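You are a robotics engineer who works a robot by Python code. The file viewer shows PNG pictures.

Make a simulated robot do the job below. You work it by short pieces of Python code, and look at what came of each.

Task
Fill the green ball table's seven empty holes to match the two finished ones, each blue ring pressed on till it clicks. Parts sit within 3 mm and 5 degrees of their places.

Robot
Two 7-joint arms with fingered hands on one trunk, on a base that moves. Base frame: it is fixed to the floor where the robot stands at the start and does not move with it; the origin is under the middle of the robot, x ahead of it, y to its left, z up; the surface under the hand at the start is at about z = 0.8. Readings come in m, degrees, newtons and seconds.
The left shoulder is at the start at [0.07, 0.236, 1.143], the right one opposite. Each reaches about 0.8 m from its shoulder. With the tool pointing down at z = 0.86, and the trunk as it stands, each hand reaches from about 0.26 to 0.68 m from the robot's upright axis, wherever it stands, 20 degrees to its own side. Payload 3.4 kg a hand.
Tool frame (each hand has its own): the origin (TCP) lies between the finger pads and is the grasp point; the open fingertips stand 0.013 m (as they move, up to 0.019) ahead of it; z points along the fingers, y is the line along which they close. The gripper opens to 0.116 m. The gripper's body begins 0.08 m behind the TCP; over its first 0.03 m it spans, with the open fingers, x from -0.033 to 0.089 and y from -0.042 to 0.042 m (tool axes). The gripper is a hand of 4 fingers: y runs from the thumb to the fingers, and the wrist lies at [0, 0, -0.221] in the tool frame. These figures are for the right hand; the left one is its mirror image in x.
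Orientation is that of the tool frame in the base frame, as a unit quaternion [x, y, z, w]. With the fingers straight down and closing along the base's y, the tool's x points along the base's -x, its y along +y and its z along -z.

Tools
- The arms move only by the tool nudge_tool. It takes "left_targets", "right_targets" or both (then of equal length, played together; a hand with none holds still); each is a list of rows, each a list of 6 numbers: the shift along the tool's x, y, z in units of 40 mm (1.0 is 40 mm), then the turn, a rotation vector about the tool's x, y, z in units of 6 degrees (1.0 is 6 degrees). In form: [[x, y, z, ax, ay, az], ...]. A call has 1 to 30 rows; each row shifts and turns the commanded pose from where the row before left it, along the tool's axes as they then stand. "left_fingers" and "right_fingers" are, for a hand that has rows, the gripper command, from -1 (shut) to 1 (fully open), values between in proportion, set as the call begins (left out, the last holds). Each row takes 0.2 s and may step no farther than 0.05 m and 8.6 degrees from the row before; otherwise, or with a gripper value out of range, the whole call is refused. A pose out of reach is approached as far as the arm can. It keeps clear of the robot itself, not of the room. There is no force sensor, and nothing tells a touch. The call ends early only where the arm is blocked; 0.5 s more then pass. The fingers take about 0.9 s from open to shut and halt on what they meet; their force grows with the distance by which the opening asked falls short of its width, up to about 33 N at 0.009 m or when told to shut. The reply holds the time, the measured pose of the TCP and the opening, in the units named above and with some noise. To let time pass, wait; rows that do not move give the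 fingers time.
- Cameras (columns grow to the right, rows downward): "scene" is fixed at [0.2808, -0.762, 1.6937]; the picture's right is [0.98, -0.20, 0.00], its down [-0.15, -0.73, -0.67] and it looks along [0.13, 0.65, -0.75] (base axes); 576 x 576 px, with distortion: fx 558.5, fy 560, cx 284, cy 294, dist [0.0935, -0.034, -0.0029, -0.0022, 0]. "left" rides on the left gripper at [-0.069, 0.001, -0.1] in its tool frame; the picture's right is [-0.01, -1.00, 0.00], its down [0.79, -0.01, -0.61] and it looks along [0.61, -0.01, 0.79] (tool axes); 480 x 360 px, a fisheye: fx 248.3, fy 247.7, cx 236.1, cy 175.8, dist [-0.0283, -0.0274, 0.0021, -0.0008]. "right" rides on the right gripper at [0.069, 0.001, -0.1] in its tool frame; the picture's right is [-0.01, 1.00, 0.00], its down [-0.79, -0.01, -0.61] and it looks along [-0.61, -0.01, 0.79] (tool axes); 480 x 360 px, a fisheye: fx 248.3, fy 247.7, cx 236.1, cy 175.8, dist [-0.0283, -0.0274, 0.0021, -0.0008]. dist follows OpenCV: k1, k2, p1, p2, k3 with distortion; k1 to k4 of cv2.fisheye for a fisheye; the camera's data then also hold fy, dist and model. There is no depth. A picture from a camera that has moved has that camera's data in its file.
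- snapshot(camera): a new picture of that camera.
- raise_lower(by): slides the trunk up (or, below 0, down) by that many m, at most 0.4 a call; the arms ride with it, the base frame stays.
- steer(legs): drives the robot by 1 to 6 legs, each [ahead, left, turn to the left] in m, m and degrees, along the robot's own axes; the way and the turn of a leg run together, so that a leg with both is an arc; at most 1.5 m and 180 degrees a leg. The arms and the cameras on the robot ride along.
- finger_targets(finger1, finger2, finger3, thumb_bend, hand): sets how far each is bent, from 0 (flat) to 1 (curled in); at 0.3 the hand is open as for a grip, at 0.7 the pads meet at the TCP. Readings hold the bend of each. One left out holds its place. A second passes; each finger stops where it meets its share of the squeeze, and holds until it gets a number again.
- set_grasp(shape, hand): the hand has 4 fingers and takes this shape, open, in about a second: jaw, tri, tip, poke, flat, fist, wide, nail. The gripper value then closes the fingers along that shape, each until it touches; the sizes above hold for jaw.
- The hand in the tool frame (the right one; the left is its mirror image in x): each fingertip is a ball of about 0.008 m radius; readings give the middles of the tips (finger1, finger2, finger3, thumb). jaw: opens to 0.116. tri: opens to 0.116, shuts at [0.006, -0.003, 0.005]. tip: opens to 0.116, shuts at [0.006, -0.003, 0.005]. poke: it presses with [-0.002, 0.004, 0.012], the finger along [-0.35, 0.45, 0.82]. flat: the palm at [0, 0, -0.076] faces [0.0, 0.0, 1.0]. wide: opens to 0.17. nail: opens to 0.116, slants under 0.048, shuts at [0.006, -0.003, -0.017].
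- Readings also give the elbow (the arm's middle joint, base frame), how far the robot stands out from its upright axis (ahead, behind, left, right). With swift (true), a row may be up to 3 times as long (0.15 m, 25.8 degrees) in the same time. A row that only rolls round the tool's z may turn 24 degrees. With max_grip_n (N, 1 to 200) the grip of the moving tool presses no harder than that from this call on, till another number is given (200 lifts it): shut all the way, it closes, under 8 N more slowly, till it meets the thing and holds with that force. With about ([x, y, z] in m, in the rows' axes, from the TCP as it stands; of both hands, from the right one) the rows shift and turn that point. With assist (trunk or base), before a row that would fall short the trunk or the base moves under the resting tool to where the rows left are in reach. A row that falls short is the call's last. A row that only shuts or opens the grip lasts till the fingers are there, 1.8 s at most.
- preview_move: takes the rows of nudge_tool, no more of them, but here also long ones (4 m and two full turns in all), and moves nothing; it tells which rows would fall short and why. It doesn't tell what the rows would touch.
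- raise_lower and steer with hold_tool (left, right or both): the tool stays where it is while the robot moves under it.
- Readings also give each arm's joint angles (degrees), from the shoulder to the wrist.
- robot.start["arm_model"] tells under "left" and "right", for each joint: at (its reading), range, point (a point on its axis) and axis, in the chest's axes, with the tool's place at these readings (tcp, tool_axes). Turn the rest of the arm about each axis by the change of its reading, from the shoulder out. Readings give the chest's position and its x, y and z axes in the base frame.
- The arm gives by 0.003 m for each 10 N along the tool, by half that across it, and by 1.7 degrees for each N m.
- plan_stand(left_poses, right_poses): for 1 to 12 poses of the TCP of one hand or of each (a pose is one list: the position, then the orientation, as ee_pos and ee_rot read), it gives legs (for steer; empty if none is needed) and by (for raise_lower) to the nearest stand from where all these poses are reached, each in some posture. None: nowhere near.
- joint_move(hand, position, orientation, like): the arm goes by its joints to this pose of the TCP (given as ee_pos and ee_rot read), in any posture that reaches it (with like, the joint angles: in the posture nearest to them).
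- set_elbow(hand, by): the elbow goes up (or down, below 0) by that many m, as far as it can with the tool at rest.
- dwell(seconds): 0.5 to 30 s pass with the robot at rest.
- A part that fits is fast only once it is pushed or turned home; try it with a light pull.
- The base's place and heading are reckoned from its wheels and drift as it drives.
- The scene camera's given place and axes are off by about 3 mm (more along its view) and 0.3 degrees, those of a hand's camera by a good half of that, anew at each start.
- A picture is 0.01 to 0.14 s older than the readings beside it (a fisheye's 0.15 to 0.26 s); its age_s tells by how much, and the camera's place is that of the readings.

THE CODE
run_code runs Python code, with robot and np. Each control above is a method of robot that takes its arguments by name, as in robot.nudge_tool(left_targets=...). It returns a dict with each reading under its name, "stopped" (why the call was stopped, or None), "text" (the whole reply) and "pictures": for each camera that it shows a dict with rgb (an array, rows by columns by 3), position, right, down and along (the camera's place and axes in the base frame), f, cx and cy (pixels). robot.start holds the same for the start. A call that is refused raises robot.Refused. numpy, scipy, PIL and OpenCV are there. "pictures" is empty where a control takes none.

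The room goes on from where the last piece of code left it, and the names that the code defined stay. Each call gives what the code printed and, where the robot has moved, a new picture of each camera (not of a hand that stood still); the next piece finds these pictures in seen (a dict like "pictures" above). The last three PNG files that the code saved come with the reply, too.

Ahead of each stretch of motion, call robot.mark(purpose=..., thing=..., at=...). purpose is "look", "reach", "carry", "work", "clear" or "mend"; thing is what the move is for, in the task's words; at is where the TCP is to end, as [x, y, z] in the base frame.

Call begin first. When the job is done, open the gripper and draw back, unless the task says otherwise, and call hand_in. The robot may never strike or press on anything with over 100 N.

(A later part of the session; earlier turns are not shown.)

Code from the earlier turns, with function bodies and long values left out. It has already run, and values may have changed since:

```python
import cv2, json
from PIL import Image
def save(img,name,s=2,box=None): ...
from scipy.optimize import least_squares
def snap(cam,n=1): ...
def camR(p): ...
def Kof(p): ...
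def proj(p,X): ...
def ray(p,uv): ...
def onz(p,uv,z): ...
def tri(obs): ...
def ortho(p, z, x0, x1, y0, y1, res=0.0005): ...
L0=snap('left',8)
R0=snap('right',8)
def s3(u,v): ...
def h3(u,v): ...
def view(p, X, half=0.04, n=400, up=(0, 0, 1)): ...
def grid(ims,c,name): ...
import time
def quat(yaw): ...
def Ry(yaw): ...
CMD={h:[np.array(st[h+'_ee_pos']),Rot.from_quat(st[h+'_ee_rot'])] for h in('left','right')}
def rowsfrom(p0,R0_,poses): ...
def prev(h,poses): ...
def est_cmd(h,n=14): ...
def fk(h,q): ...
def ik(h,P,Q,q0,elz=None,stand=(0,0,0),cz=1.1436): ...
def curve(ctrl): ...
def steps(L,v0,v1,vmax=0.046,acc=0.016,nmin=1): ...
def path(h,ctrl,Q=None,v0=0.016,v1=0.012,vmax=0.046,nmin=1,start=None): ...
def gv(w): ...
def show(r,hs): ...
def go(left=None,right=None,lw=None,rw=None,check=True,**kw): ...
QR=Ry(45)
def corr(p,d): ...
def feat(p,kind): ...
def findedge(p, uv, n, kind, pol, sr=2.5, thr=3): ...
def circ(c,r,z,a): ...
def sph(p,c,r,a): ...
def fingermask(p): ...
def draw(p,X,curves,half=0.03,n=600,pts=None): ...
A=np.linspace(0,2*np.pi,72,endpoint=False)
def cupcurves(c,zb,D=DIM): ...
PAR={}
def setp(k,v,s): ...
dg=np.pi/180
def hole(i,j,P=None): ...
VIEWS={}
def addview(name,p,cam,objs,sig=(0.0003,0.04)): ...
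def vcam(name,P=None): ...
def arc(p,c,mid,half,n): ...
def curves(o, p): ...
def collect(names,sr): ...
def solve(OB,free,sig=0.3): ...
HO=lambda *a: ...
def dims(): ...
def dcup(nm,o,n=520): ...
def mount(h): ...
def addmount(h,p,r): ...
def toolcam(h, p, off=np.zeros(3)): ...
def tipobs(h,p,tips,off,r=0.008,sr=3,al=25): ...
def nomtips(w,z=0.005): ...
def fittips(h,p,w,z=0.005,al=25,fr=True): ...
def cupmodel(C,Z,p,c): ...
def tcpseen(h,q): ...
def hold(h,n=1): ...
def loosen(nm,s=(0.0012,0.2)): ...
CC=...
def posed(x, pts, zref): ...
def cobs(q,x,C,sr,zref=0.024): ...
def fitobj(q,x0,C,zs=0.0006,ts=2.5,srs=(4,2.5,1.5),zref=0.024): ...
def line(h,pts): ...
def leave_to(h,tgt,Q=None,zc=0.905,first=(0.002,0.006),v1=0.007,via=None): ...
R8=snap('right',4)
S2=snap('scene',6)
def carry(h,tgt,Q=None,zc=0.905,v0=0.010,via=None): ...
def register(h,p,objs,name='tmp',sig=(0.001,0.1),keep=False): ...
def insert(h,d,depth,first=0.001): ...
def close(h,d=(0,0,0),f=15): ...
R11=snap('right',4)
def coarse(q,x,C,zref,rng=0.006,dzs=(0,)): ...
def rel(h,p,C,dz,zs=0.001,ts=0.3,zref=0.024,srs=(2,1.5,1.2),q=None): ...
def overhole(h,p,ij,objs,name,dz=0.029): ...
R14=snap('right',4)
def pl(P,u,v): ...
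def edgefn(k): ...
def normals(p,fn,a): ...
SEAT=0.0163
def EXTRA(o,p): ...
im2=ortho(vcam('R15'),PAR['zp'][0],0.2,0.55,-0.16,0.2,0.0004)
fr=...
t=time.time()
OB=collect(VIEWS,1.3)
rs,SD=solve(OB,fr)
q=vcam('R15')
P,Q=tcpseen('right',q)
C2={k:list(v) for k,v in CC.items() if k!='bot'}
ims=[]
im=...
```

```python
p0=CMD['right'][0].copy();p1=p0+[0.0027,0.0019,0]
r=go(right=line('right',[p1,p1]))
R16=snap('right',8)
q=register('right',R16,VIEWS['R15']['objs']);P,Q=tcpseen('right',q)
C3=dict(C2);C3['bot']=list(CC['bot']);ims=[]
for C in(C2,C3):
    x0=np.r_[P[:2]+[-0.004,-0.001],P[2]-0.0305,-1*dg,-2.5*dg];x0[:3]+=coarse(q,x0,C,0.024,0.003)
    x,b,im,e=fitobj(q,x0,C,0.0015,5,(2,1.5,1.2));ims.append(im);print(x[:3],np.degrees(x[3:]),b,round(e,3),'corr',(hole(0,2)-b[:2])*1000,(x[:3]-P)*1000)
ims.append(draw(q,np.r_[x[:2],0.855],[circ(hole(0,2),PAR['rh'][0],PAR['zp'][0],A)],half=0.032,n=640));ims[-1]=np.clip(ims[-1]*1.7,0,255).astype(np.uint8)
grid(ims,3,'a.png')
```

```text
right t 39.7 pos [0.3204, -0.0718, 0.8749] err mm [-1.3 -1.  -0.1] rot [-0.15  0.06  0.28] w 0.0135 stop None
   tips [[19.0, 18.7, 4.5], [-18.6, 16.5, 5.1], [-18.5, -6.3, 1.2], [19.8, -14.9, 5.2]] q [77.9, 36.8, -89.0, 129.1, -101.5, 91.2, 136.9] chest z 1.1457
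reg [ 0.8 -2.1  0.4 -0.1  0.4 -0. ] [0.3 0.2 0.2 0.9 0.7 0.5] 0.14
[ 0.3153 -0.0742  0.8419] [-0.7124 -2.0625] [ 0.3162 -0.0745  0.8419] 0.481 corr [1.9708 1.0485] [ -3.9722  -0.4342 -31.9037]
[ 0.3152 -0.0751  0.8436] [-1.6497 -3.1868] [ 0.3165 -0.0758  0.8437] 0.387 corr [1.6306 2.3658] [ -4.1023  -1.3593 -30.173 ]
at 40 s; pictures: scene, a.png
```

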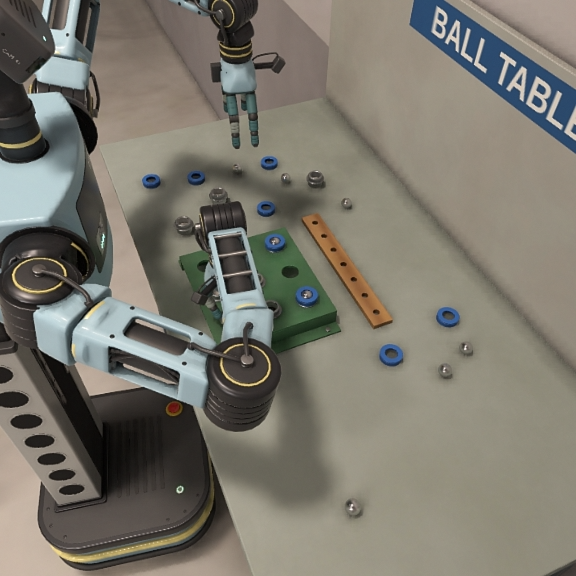

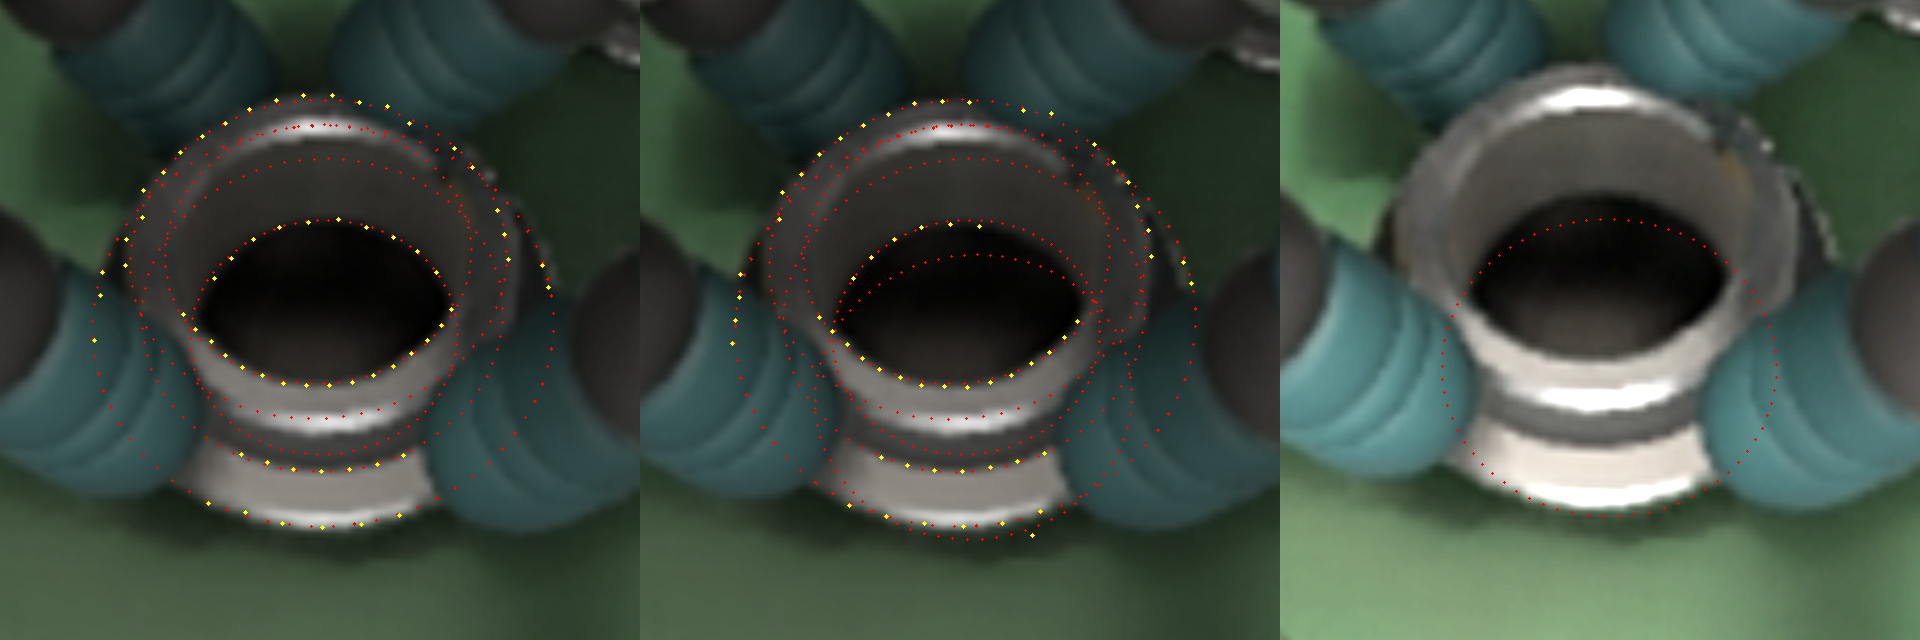

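```python
r=robot.dwell(seconds=0.5);show(r,['right'])
R16=snap('right',8)
q=register('right',R16,VIEWS['R15']['objs']);P,Q=tcpseen('right',q);print(P)
ims=[]
for C in(C2,C3):
    x0=np.r_[P[:2]+[-0.004,-0.001],P[2]-0.0305,-1*dg,-2.5*dg];x0[:3]+=coarse(q,x0,C,0.024,0.003)
    x,b,im,e=fitobj(q,x0,C,0.0015,5,(2,1.5,1.2));ims.append(im);print(x[:3],np.degrees(x[3:]),b,round(e,3),'corr',(hole(0,2)-b[:2])*1000,(x[:3]-P)*1000)
ims.append(draw(q,np.r_[x[:2],0.855],[circ(hole(0,2),PAR['rh'][0],PAR['zp'][0],A)],half=0.032,n=640));ims[-1]=np.clip(ims[-1]*1.7,0,255).astype(np.uint8)
grid(ims,3,'a.png')
```

```text
right t 40.2 pos [0.3206, -0.0719, 0.875] err mm [-1.1 -1.1  0. ] rot [-0.11 -0.04  0.18] w 0.0135 stop None
   tips [[19.0, 18.7, 4.5], [-18.6, 16.5, 5.1], [-18.5, -6.3, 1.2], [19.8, -14.9, 5.2]] q [78.0, 36.8, -89.0, 129.0, -101.5, 91.2, 136.9] chest z 1.1457
reg [ 0.6 -0.4  0.8 -0.2  0.6 -0.3] [0.3 0.2 0.2 0.9 0.7 0.5] 0.17
[ 0.3207 -0.0727  0.8746]
[ 0.3166 -0.0734  0.8431] [-0.6926 -1.8654] [ 0.3174 -0.0737  0.8431] 0.501 corr [0.7606 0.2575] [ -4.051   -0.6467 -31.4922]
[ 0.3165 -0.0741  0.8445] [-1.7479 -2.6474] [ 0.3176 -0.0749  0.8445] 0.504 corr [0.5352 1.46  ] [ -4.1527  -1.4075 -30.1235]
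at 40 s; pictures: scene, a.png
```

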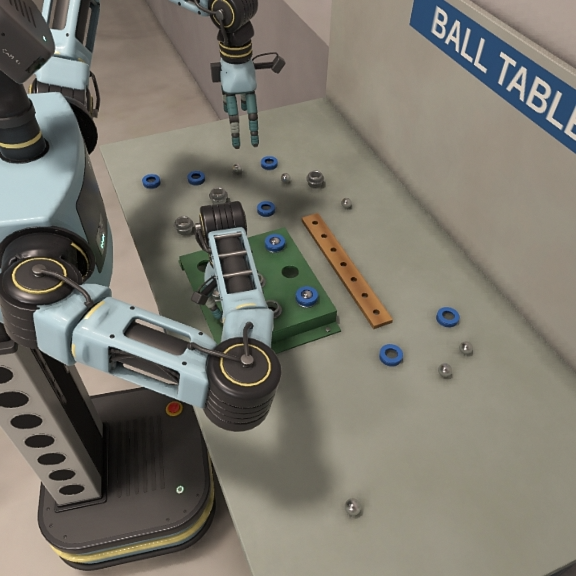

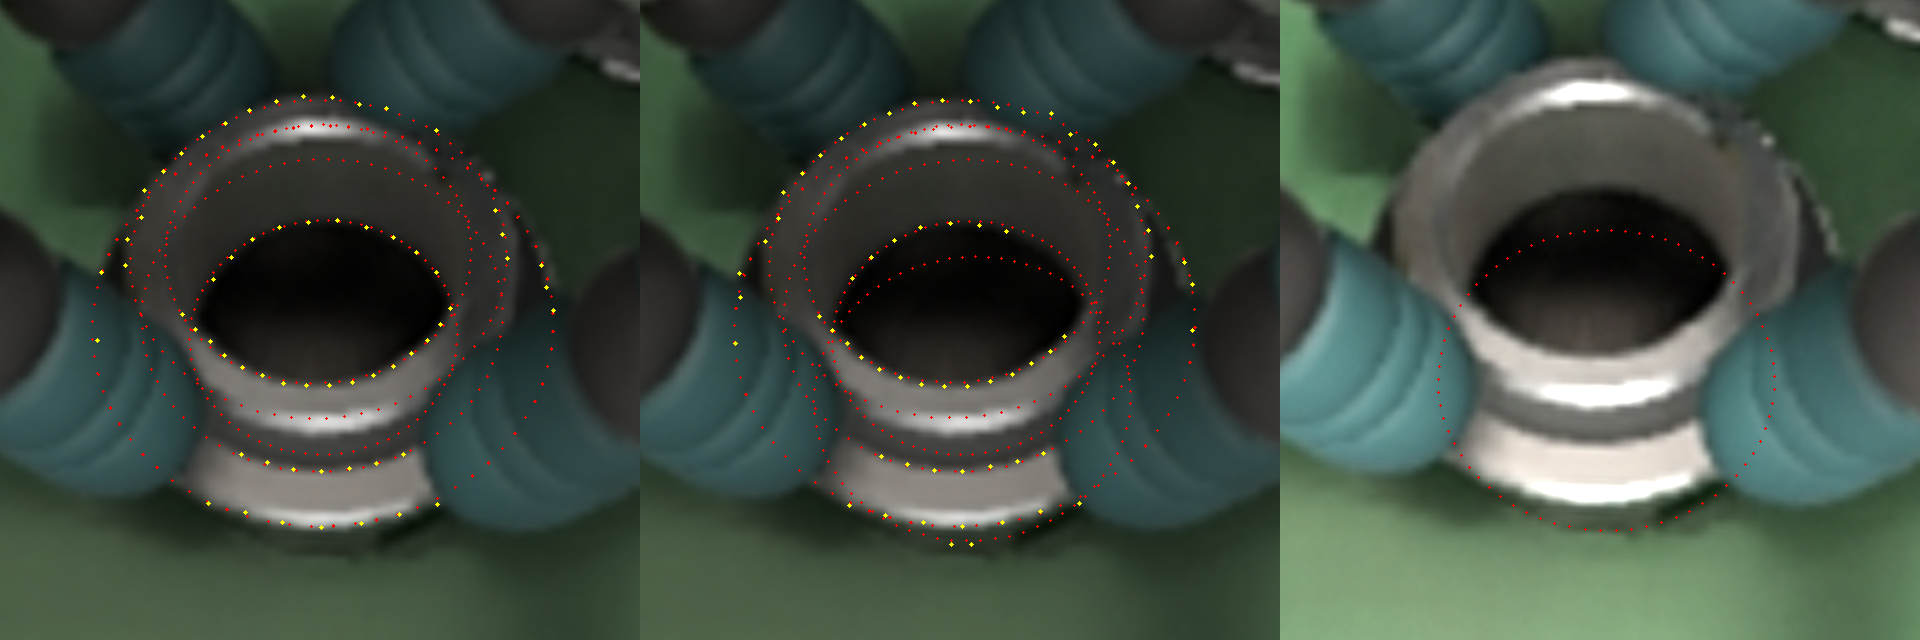

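```python
p0=CMD['right'][0].copy()
r=go(right=line('right',[p0+[0.0007,0.0008,-0.001],p0+[0.0008,0.0008,-0.005],p0+[0.001,0.0008,-0.011],p0+[0.0013,0.0007,-0.017],p0+[0.0014,0.0007,-0.0195]]))
R17=snap('right',3);save(R17['rgb'],'a.png',5,(120,60,360,260))
```

```text
right t 41.5 pos [0.323, -0.0692, 0.8581] err mm [-0.1  0.9  2.6] rot [ 0.26 -0.02  0.18] w 0.0135 stop None
   tips [[19.0, 18.7, 4.5], [-18.6, 15.1, 5.4], [-18.5, -6.3, 1.2], [19.8, -14.9, 5.2]] q [76.3, 36.4, -90.7, 127.5, -104.2, 89.5, 136.0] chest z 1.1461
at 41 s; pictures: scene, right, a.png
```

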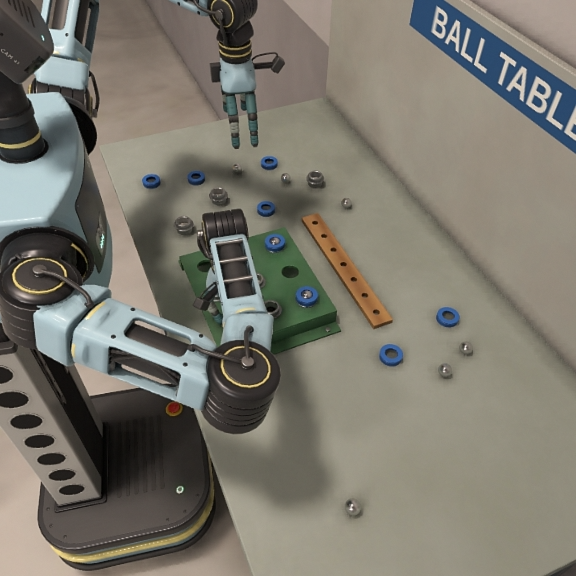

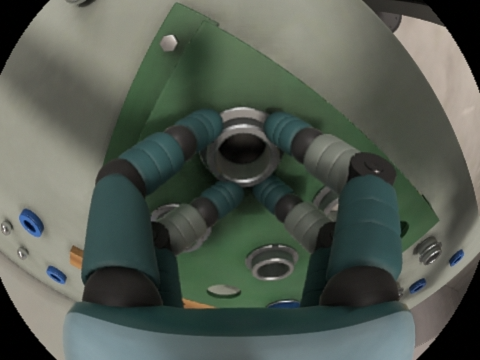

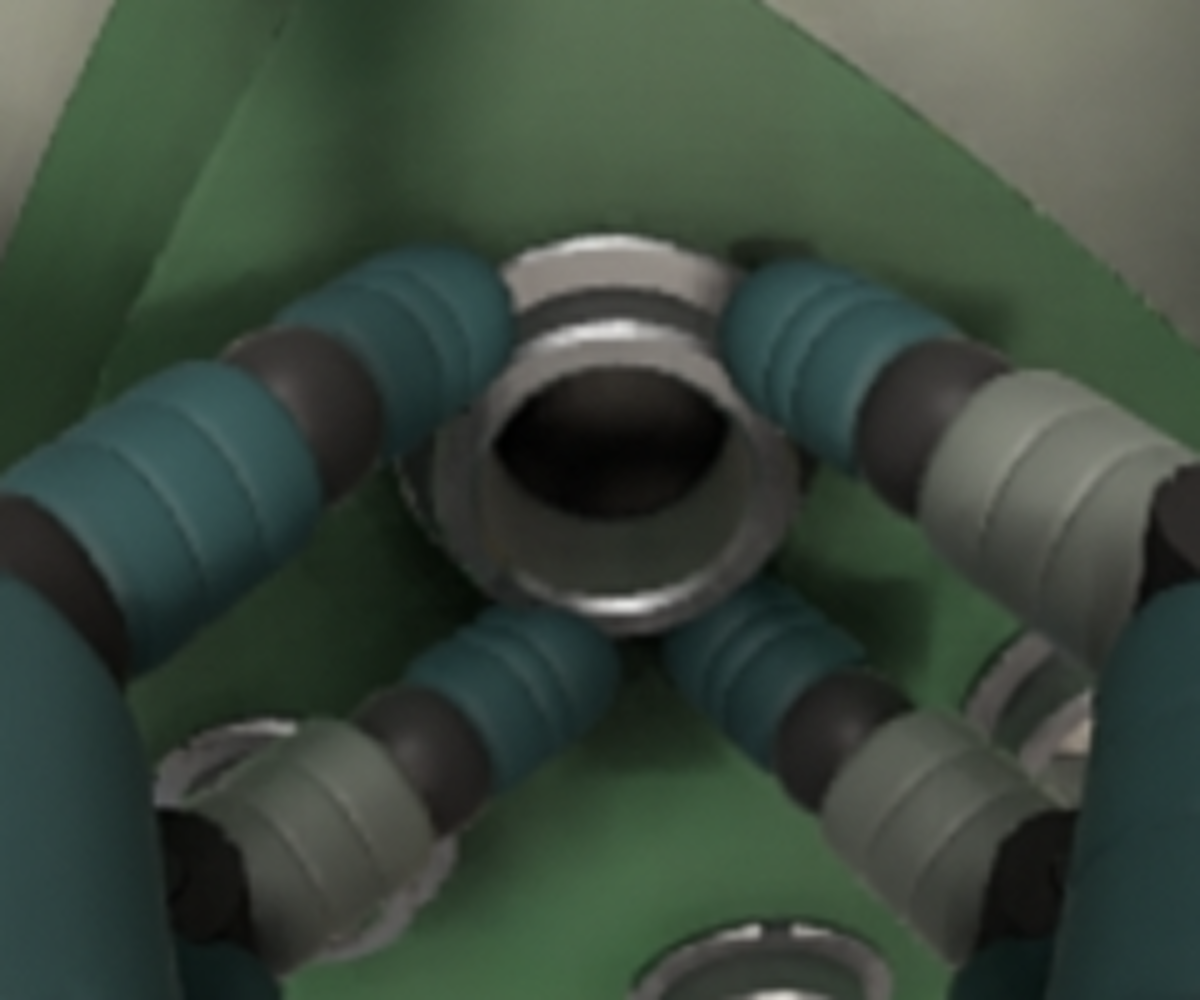

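```python
Sc=vcam('S0');zb=PAR['zb'][0]
for k,uv in dict(ball1=(410,115),ball2=(556,144),ball3=(1098,653),ball4=(1035,720),ball5=(760,1130),ball6=(428,797)).items(): setp(k,onz(Sc,s3(*uv),zb+0.0127)[0,:2],0.01)
setp('ball7',onz(Sc,(346.5,203.3),zb+0.0127)[0,:2],0.01);setp('rb',0.0127,0.002)
_E=EXTRA
def EXTRA(o,p):
    if isinstance(o,str) and o.startswith('ball'): return [(lambda P,q,a:sph(q,np.r_[P[o],P['zb'][0]+P['rb'][0]],P['rb'][0],a),np.linspace(0,2*np.pi,32,endpoint=False),'rgb',1)]
    return _E(o,p)
addview('S2',S2,'scene',['ball%d'%i for i in(1,2,3,4,5,6,7)])
addview('R11',R11,'right',['ball5','ball6'],sig=(0.001,0.1));addview('R14',R14,'right',['ball6'],sig=(0.001,0.1));addview('R8',R8,'right',['ball4'],sig=(0.001,0.1))
addview('R0b',R0,'right',['ball3','ball4','ball5','ball7']);PAR['vR0b']=PAR['vR0'].copy();addview('L0b',L0,'left',['ball1']);PAR['vL0b']=PAR['vL0'].copy()
nb=['S2','R11','R14','R8','R0b','L0b'];fb=['ball%d'%i for i in range(1,8)]+['rb','vR11','vR14','vR8']
for sr in(3,2,1.2):
    OB=collect(nb,sr);rs,SD=solve(OB,fb)
for k in fb:print(k,(PAR[k]*1000).round(1),(SD[k]*1000).round(2))
def dball(nm,o,n=380):
    q=vcam(nm);c=np.r_[PAR[o],PAR['zb']+PAR['rb']];return draw(q,c,[sph(q,c,PAR['rb'][0],A)],half=0.022,n=n)
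grid([dball(nm,o) for nm in nb for o in VIEWS[nm]['objs']],4,'a.png')
```

```text
ball1 [402.9 454.7] [0.4 0.4]
ball2 [520.3 395.4] [0.37 0.71]
ball3 [ 757.7 -199.6] [0.33 0.26]
ball4 [ 697.9 -240.9] [0.27 0.3 ]
ball5 [ 456.8 -453.8] [0.23 0.23]
ball6 [ 314.5 -221.5] [0.52 0.48]
ball7 [648.4 261.7] [0.39 0.52]
rb [12.5] [0.05]
vR11 [-1.  -0.7 -1.   0.2 -0.3  0.9] [0.47 0.31 0.41 1.68 1.55 1.27]
vR14 [-0.8 -0.2 -0.1  0.1 -0.3 -0.1] [0.69 0.43 0.77 1.71 1.7  1.72]
vR8 [ 0.4 -0.1 -0.1  0.   0.2 -0.1] [0.49 0.57 0.9  1.62 1.65 1.73]
at 41 s; pictures: a.png
```

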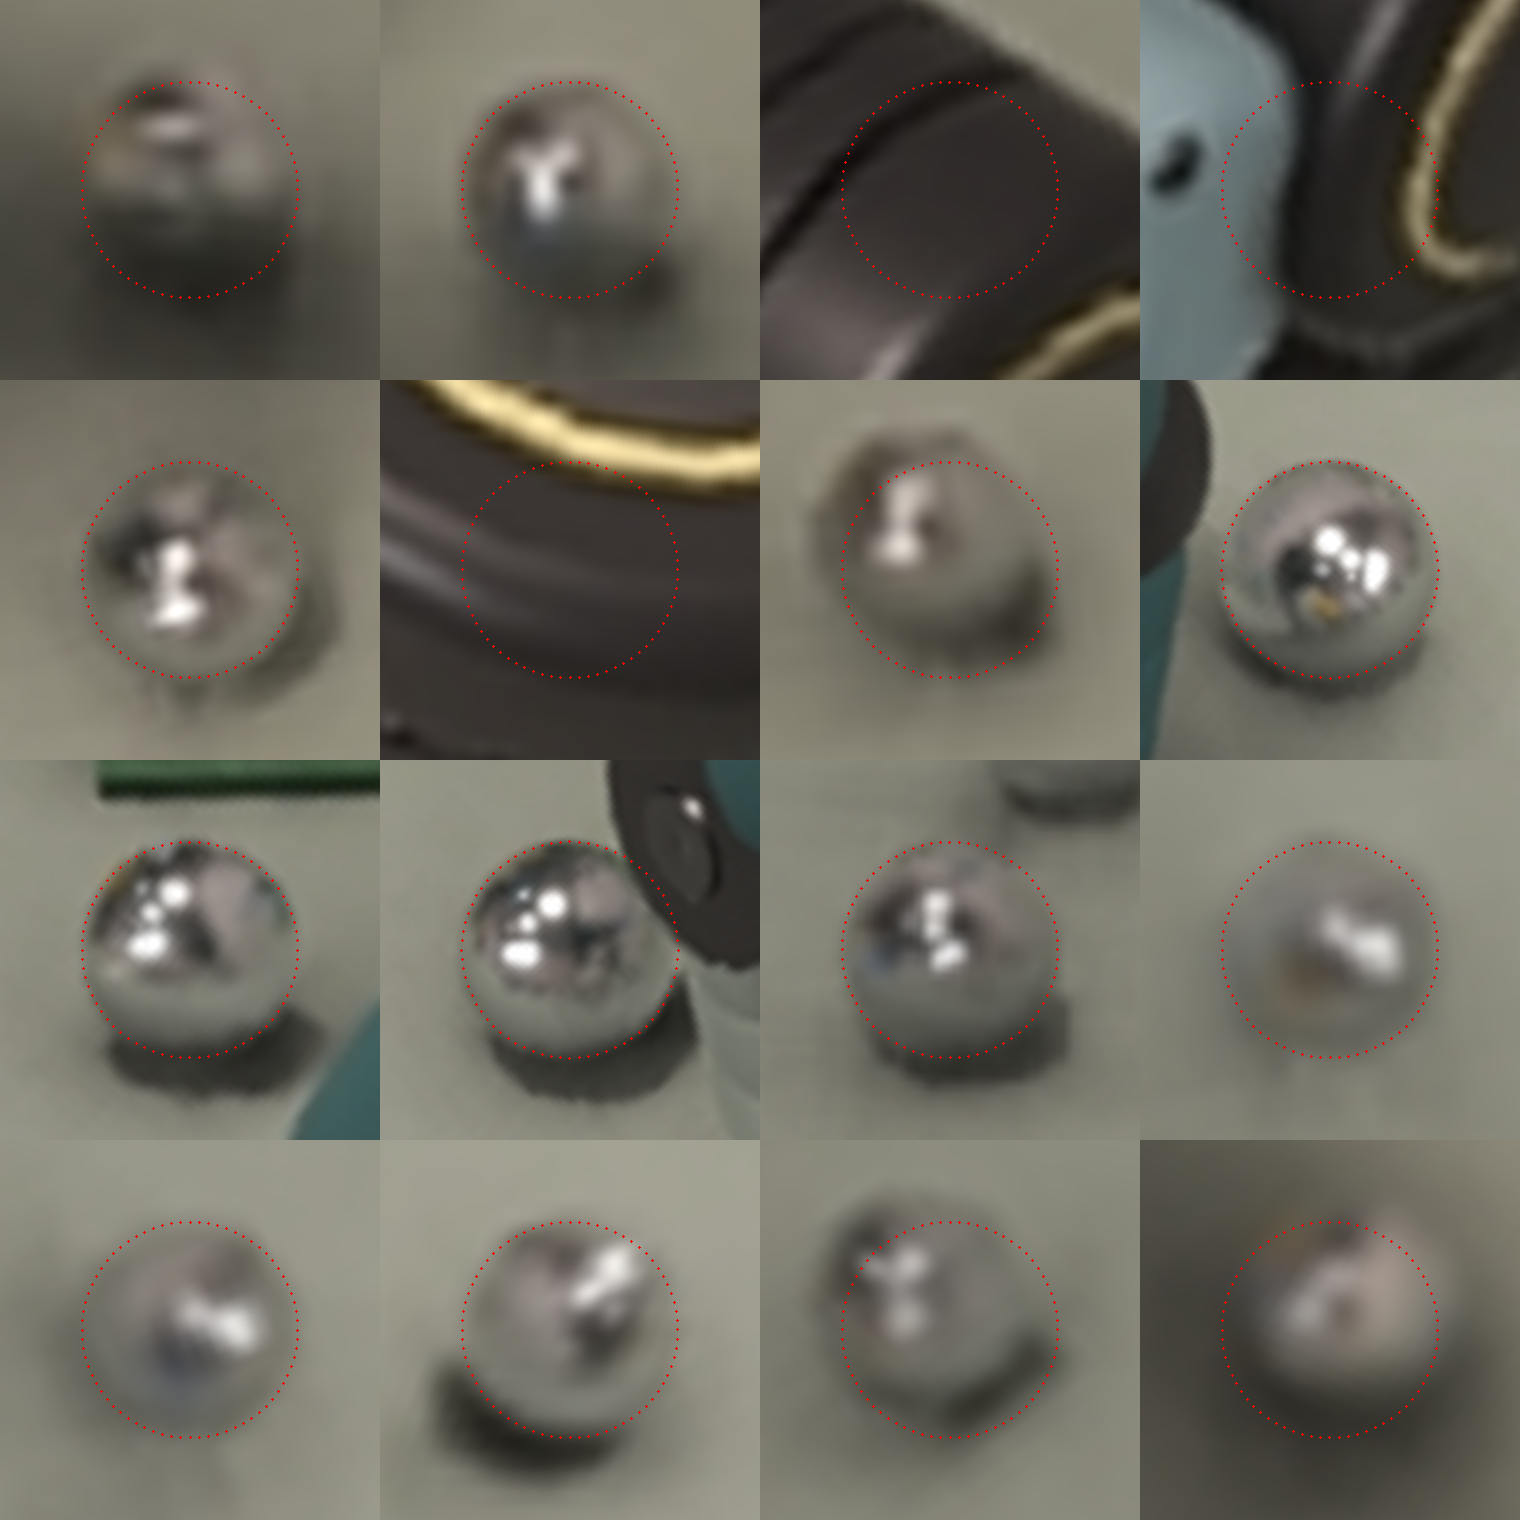

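```python
tgt=np.r_[PAR['ball6'],0.872]
robot.mark(purpose='reach',thing='ball',at=[*map(float,PAR['ball6']),0.819])
p0,R=CMD['right'];pre=[(p0+[0,0,dz],R) for dz in(0.003,0.007)]
pp=pre+path('right',[np.r_[p0[:2],0.9],np.r_[tgt[:2],0.895],tgt],v0=0.018,v1=0.01,start=pre[-1])
r=go(right=pp,rw=0.05)
r=robot.set_grasp(shape='tri',hand='right');show(r,['right']);print(r['right_bend'])
R18=snap('right',4);save(R18['rgb'],'a.png',3)
```

```text
right t 43.7 pos [0.3143, -0.2215, 0.8716] err mm [-0.2 -0.  -0.4] rot [0.11 0.04 0.03] w 0.0503 stop None
   tips [[19.1, 32.8, 3.7], [-18.8, 32.9, 4.9], [-19.6, -33.5, 4.4], [19.2, -33.4, 5.3]] q [74.4, 73.6, -86.2, 141.0, -101.5, 86.2, 112.4] chest z 1.146
right t 44.6 pos [0.3142, -0.2214, 0.8712] err mm [-0.3  0.1 -0.8] rot [0.06 0.15 0.03] w 0.1151 stop None
   tips [[18.7, 65.1, 4.7], [-19.8, 65.1, 5.5], [-19.4, -65.4, 4.9], [19.0, -66.0, 4.6]] q [74.3, 73.5, -86.3, 141.0, -101.7, 86.3, 112.6] chest z 1.146
[0.31, 0.31, 0.31, 0.29]
at 45 s; pictures: scene, right, a.png
```

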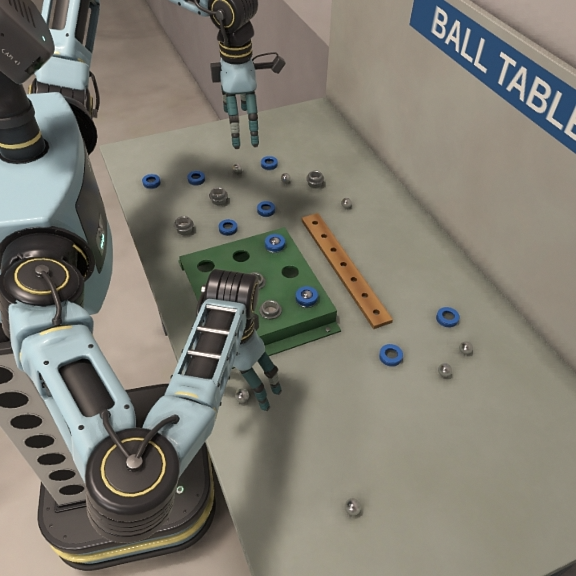

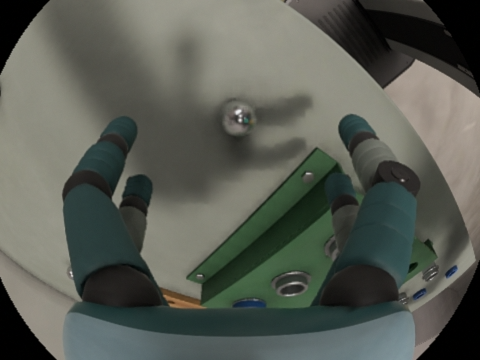

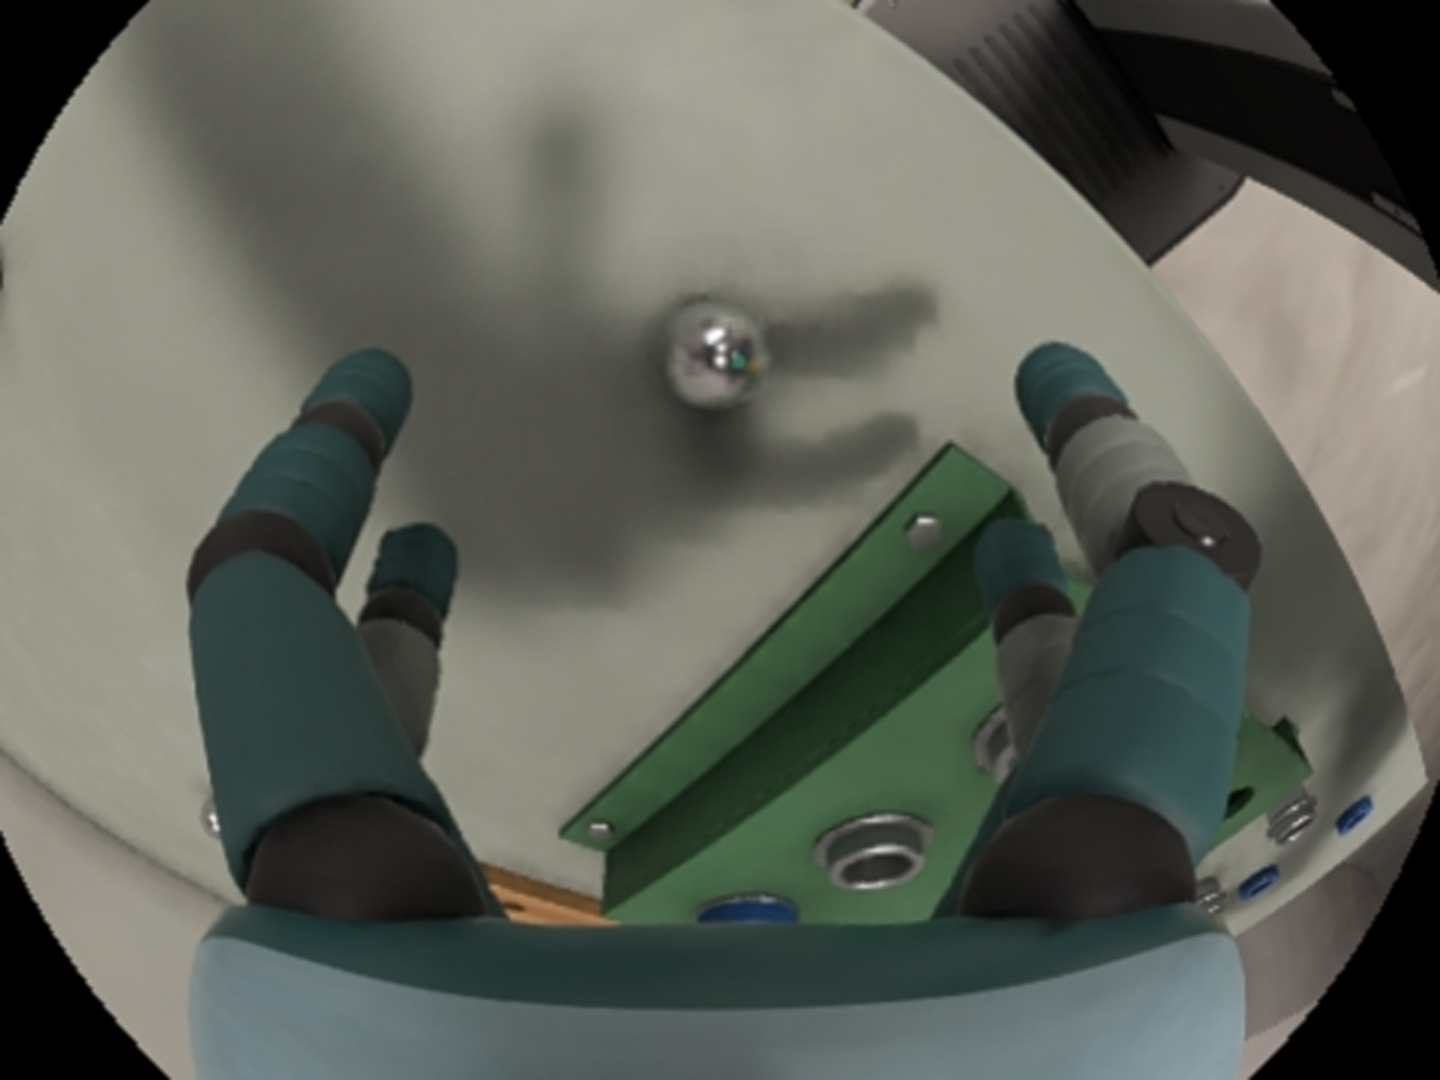

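```python
p0=CMD['right'][0].copy()
r=go(right=line('right',[p0-[0,0,z] for z in(0.006,0.014,0.022,0.027)]),rw=0.038);print(r['right_bend'])
R19=snap('right',4);save(R19['rgb'],'a.png',3)
```

```text
right t 46.0 pos [0.3117, -0.2222, 0.8459] err mm [-2.8 -0.7  0.9] rot [0.06 0.15 0.03] w 0.0415 stop None
   tips [[18.8, 30.0, 5.1], [-18.7, 29.3, 4.7], [-18.7, -29.7, 5.1], [19.1, -29.2, 4.9]] q [70.8, 73.0, -88.8, 139.8, -106.8, 83.3, 112.5] chest z 1.146
[0.55, 0.55, 0.55, 0.56]
at 46 s; pictures: scene, right, a.png
```

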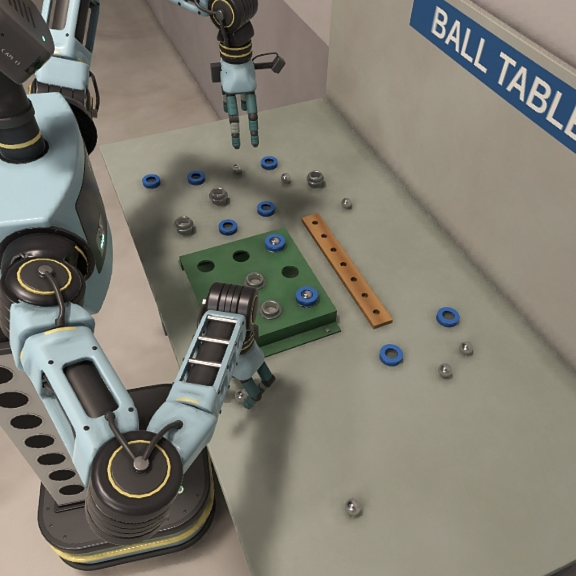

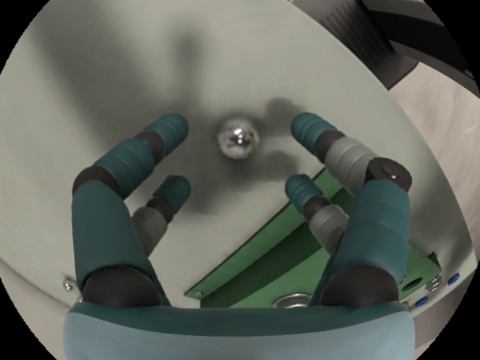

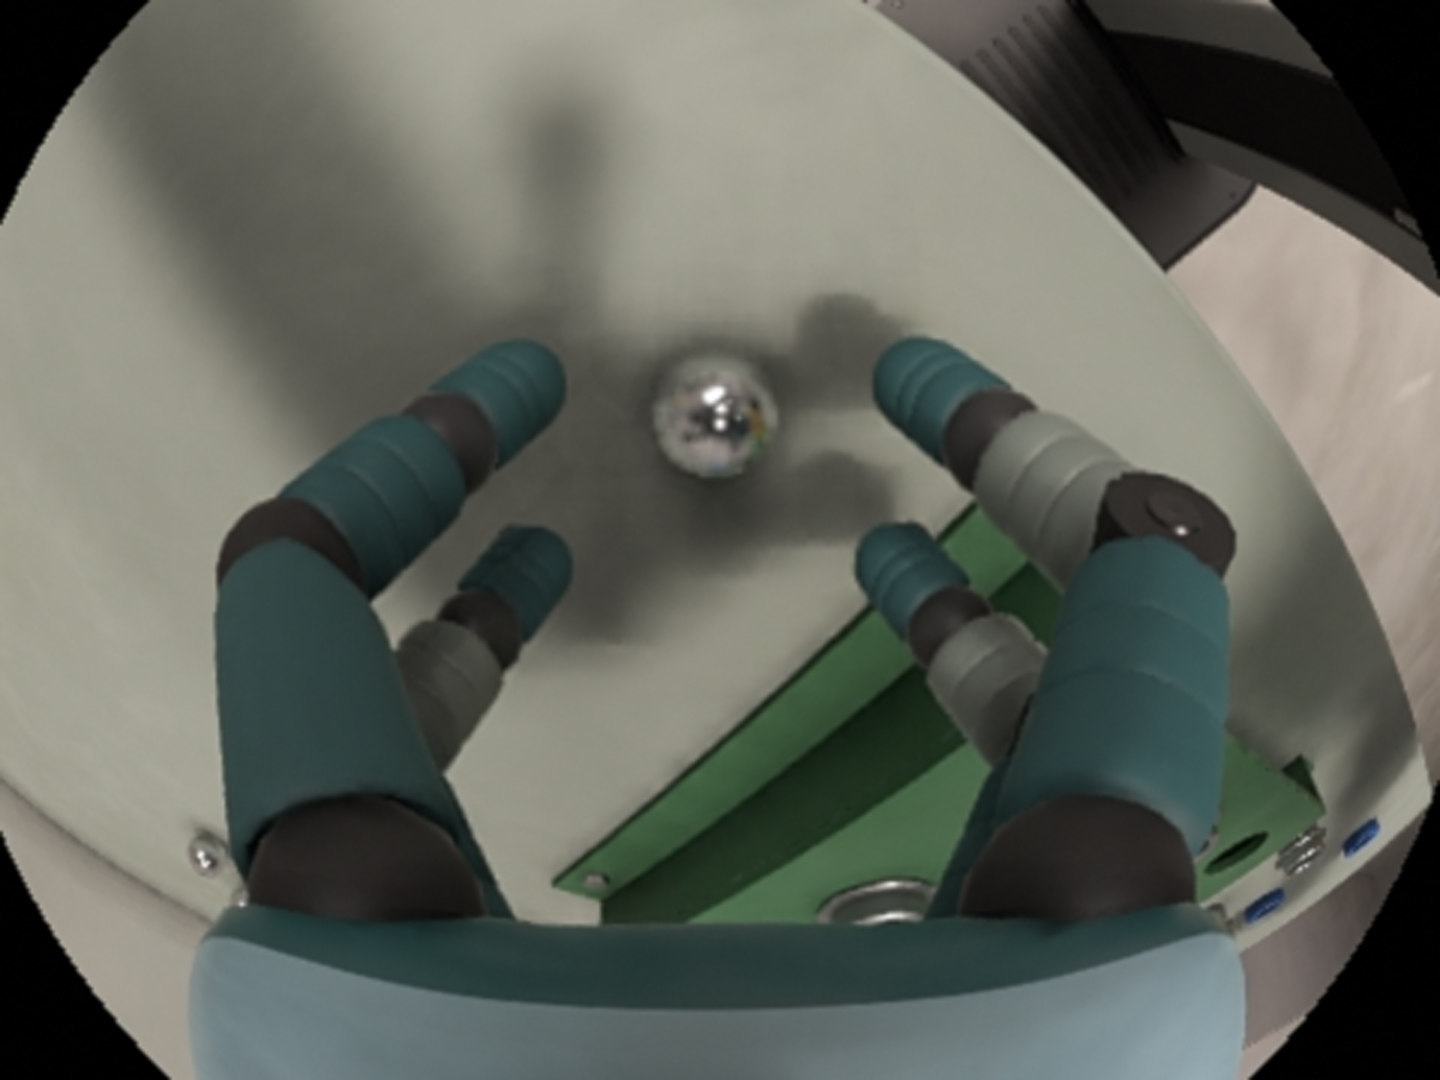

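```python
def fitball(q,c0,zs=0.001,srs=(2,1.3),rng=0.006,arcs=None):
    rb=PAR['rb'][0];a=np.linspace(0,2*np.pi,48,endpoint=False) if arcs is None else arcs;c0=np.array(c0,float)
    uv,n=normals(q,lambda a:sph(q,c0,rb,a),a);P_=sph(q,c0,rb,a);g=np.arange(-rng,rng+1e-6,0.0004);D=np.array([(x,y,0) for x in g for y in g])
    uv=proj(q,(P_[None]+D[:,None]).reshape(-1,3)).reshape(len(D),-1,2);F=np.ascontiguousarray(feat(q,'rgb'),dtype=np.float32)
    s=lambda o:cv2.remap(F,(uv[...,0]+o*n[:,0]).astype(np.float32),(uv[...,1]+o*n[:,1]).astype(np.float32),cv2.INTER_LINEAR)
    S=np.tanh(np.linalg.norm(s(1)-s(-1),axis=2)/25).sum(1)-0.7*np.tanh(np.linalg.norm(s(3.5)-s(1.5),axis=2)/25).sum(1);c0=c0+D[S.argmax()];c=c0.copy()
    for sr in srs:
        uv,n=normals(q,lambda a:sph(q,c,rb,a),a);m,ok=findedge(q,uv,n,'rgb',1,sr,thr=2)
        def f(v):
            e=((proj(q,sph(q,c0+v/1e3,rb,a[ok]))-m[ok])*n[ok]).sum(1)/0.4;return np.r_[np.sign(e)*np.sqrt(np.log1p(e*e)+1e-12)*0.6,v[2]/1e3/zs]
        o=least_squares(f,(c-c0)*1e3);c=c0+o.x/1e3
    return c,draw(q,c,[sph(q,c,rb,A)],half=0.035,n=700,pts=m[ok])
PX={'right':0.019,'left':-0.019}
def pinchpose(h,c,Q): return np.array(c)-Q.apply([PX[h],0,0.005])
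c,im=fitball(corr(R18,PAR['right']),np.r_[PAR['ball6'],PAR['zb']+PAR['rb']],zs=0.0003);print(c)
tgt=pinchpose('right',np.r_[(c[:2]+PAR['ball6'])/2+[0.0005,0.0005],PAR['zb'][0]+0.0115],QR);print(tgt)
robot.mark(purpose='reach',thing='ball',at=tgt.tolist())
pp=path('right',[np.r_[tgt[:2],0.84],tgt],v0=0.012,v1=0.005);r=go(right=pp+[pp[-1]]*2)
R20=snap('right',6);addmount('right',R20,r)
def relball(h,p,zs=0.002,arcs=None):
    q=corr(p,PAR[h]);P,Q=tcpseen(h,q);c,im=fitball(q,P+Q.apply([PX[h],0,0.004]),zs,arcs=arcs);t=Q.inv().apply(c-P);print('ball in tool mm',(t*1000).round(1),'world',c);return t,c,im
t,c,im=relball('right',R20);Image.fromarray(im).save('a.png')
```

```text
[ 0.3148 -0.2208  0.8144]
[ 0.3286 -0.2072  0.8184]
right t 47.1 pos [0.3272, -0.2078, 0.818] err mm [-1.4 -0.6 -0.4] rot [-0.04  0.11  0.18] w 0.0393 stop None
   tips [[19.1, 26.8, 3.9], [-18.4, 27.2, 4.0], [-18.7, -27.0, 4.8], [18.7, -26.2, 3.9]] q [72.9, 67.1, -94.7, 134.6, -109.3, 80.3, 114.3] chest z 1.143
ball in tool mm [19.5  0.5  3.7] world [ 0.313  -0.2219  0.8151]
at 47 s; pictures: scene, right, a.png
```

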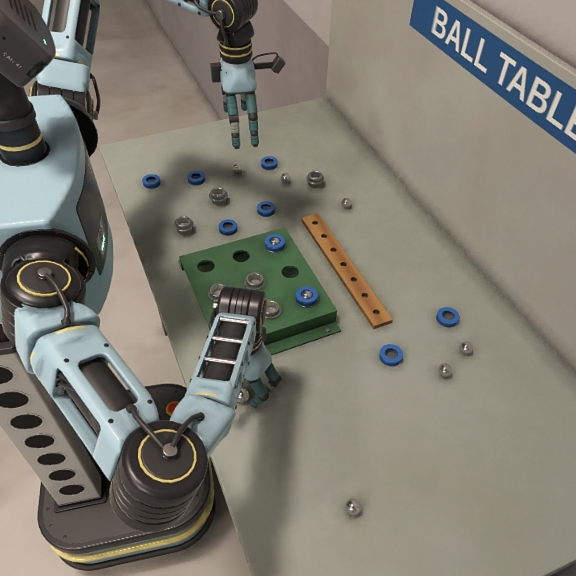

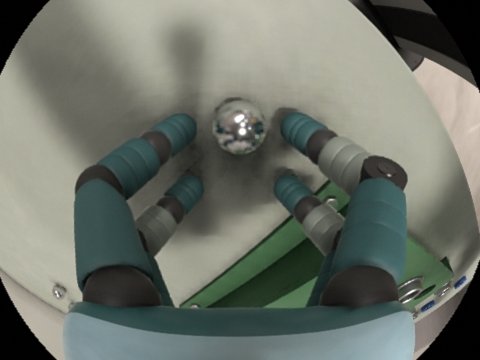

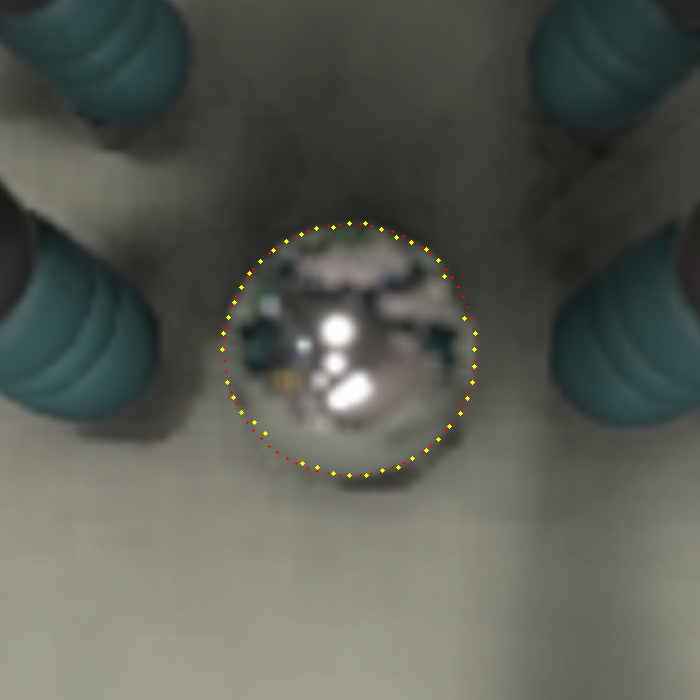

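```python
r=close('right',f=7);print(r['right_bend'])
R21=snap('right',4);t,c,im=relball('right',R21);Image.fromarray(im).save('a.png')
```

```text
right t 48.6 pos [0.3273, -0.2078, 0.818] err mm [-1.3 -0.6 -0.4] rot [0.11 0.04 0.18] w 0.0212 stop None
   tips [[18.3, 21.6, 5.1], [-19.1, 12.8, 3.7], [-19.0, -12.2, 4.2], [19.4, -19.6, 4.8]] q [72.8, 67.1, -94.7, 134.6, -109.4, 80.3, 114.3] chest z 1.1429
[0.61, 0.67, 0.67, 0.61]
ball in tool mm [19.7  0.5  2.6] world [ 0.3131 -0.2219  0.816 ]
at 49 s; pictures: scene, right, a.png
```

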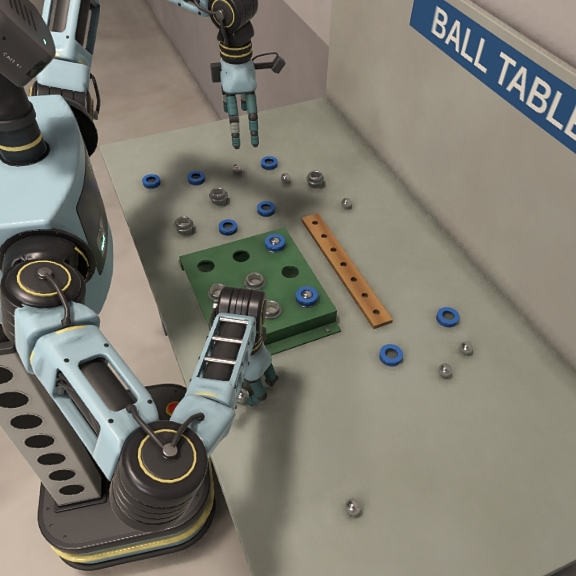

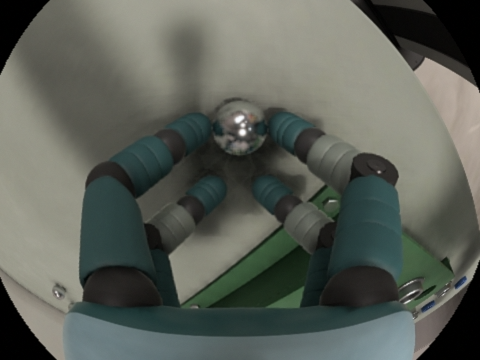

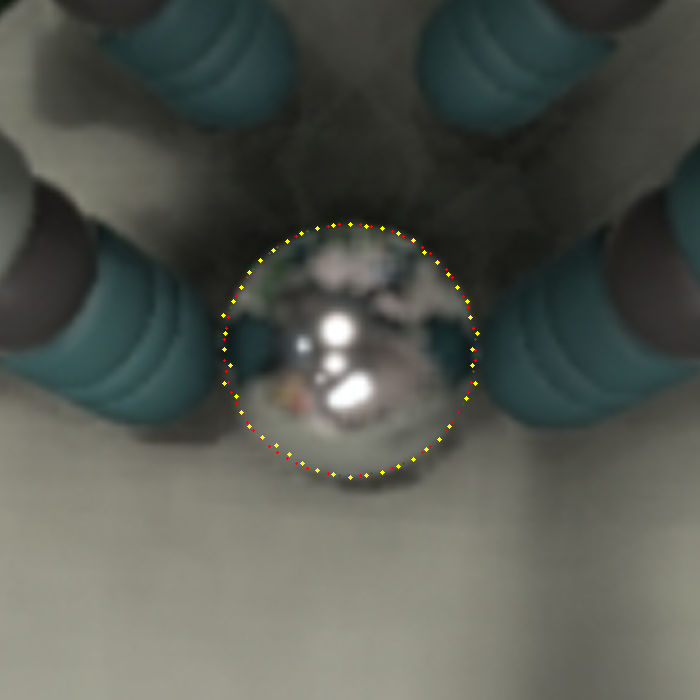

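```python
tq=pinchpose('right',np.r_[hole(0,2),0.862],QR)
robot.mark(purpose='carry',thing='ball',at=tq.tolist())
p0=CMD['right'][0].copy()
r=go(right=line('right',[p0+[0,0,z] for z in(0,0.001,0.003,0.006,0.007,0.007)]));print(r['right_bend'])
R22=snap('right',4);t,c,im=relball('right',R22);Image.fromarray(im).save('a.png')
```

```text
right t 50.5 pos [0.3284, -0.2079, 0.8256] err mm [-0.2 -0.7  0.2] rot [-0.   -0.    0.18] w 0.0107 stop None
   tips [[18.4, 17.8, 5.1], [-18.5, 7.0, 5.4], [-19.1, -5.4, 4.3], [19.2, -16.3, 4.3]] q [73.6, 67.3, -93.8, 135.1, -108.1, 81.2, 114.2] chest z 1.143
[0.63, 0.7, 0.71, 0.64]
ball in tool mm [22.8  0.2  4.5] world [ 0.3126 -0.2221  0.8203]
at 51 s; pictures: scene, right, a.png
```

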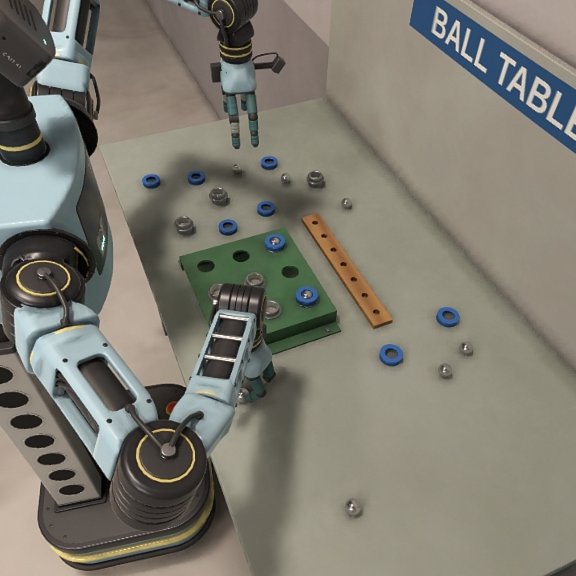

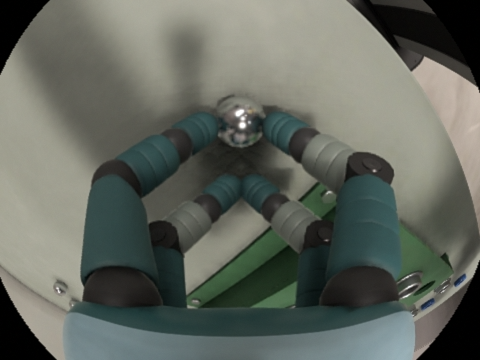

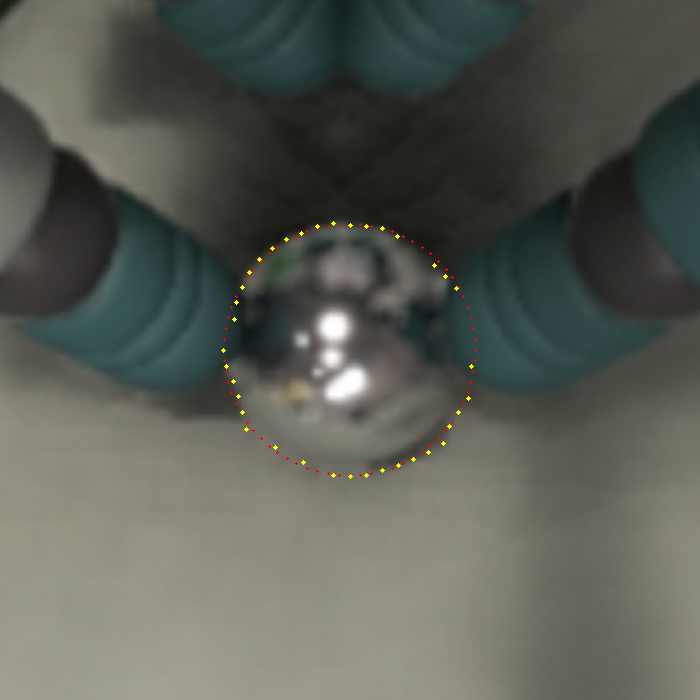

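```python
R22=snap('right',10)
ims=[cv2.resize(p['rgb'][80:180,180:300],None,fx=7,fy=7,interpolation=cv2.INTER_CUBIC) for p in(R21,R22)]
ims=[np.clip(i*1.4,0,255).astype(np.uint8) for i in ims]
grid(ims,2,'a.png')
aa=np.r_[np.linspace(50,130,14),np.linspace(230,310,14)]*dg
q=corr(R22,PAR['right']);P,Q=tcpseen('right',q)
for z in(0.004,0.007,0.0105):
    c,im=fitball(q,P+Q.apply([0.0195,0,z]),0.01,arcs=aa);print((Q.inv().apply(c-P)*1000).round(1))
Image.fromarray(im).save('b.png')
```

```text
[22.9  0.7  4.4]
[20.3  1.   8.7]
[17.4  0.9 13.6]
at 51 s; pictures: a.png, b.png
```

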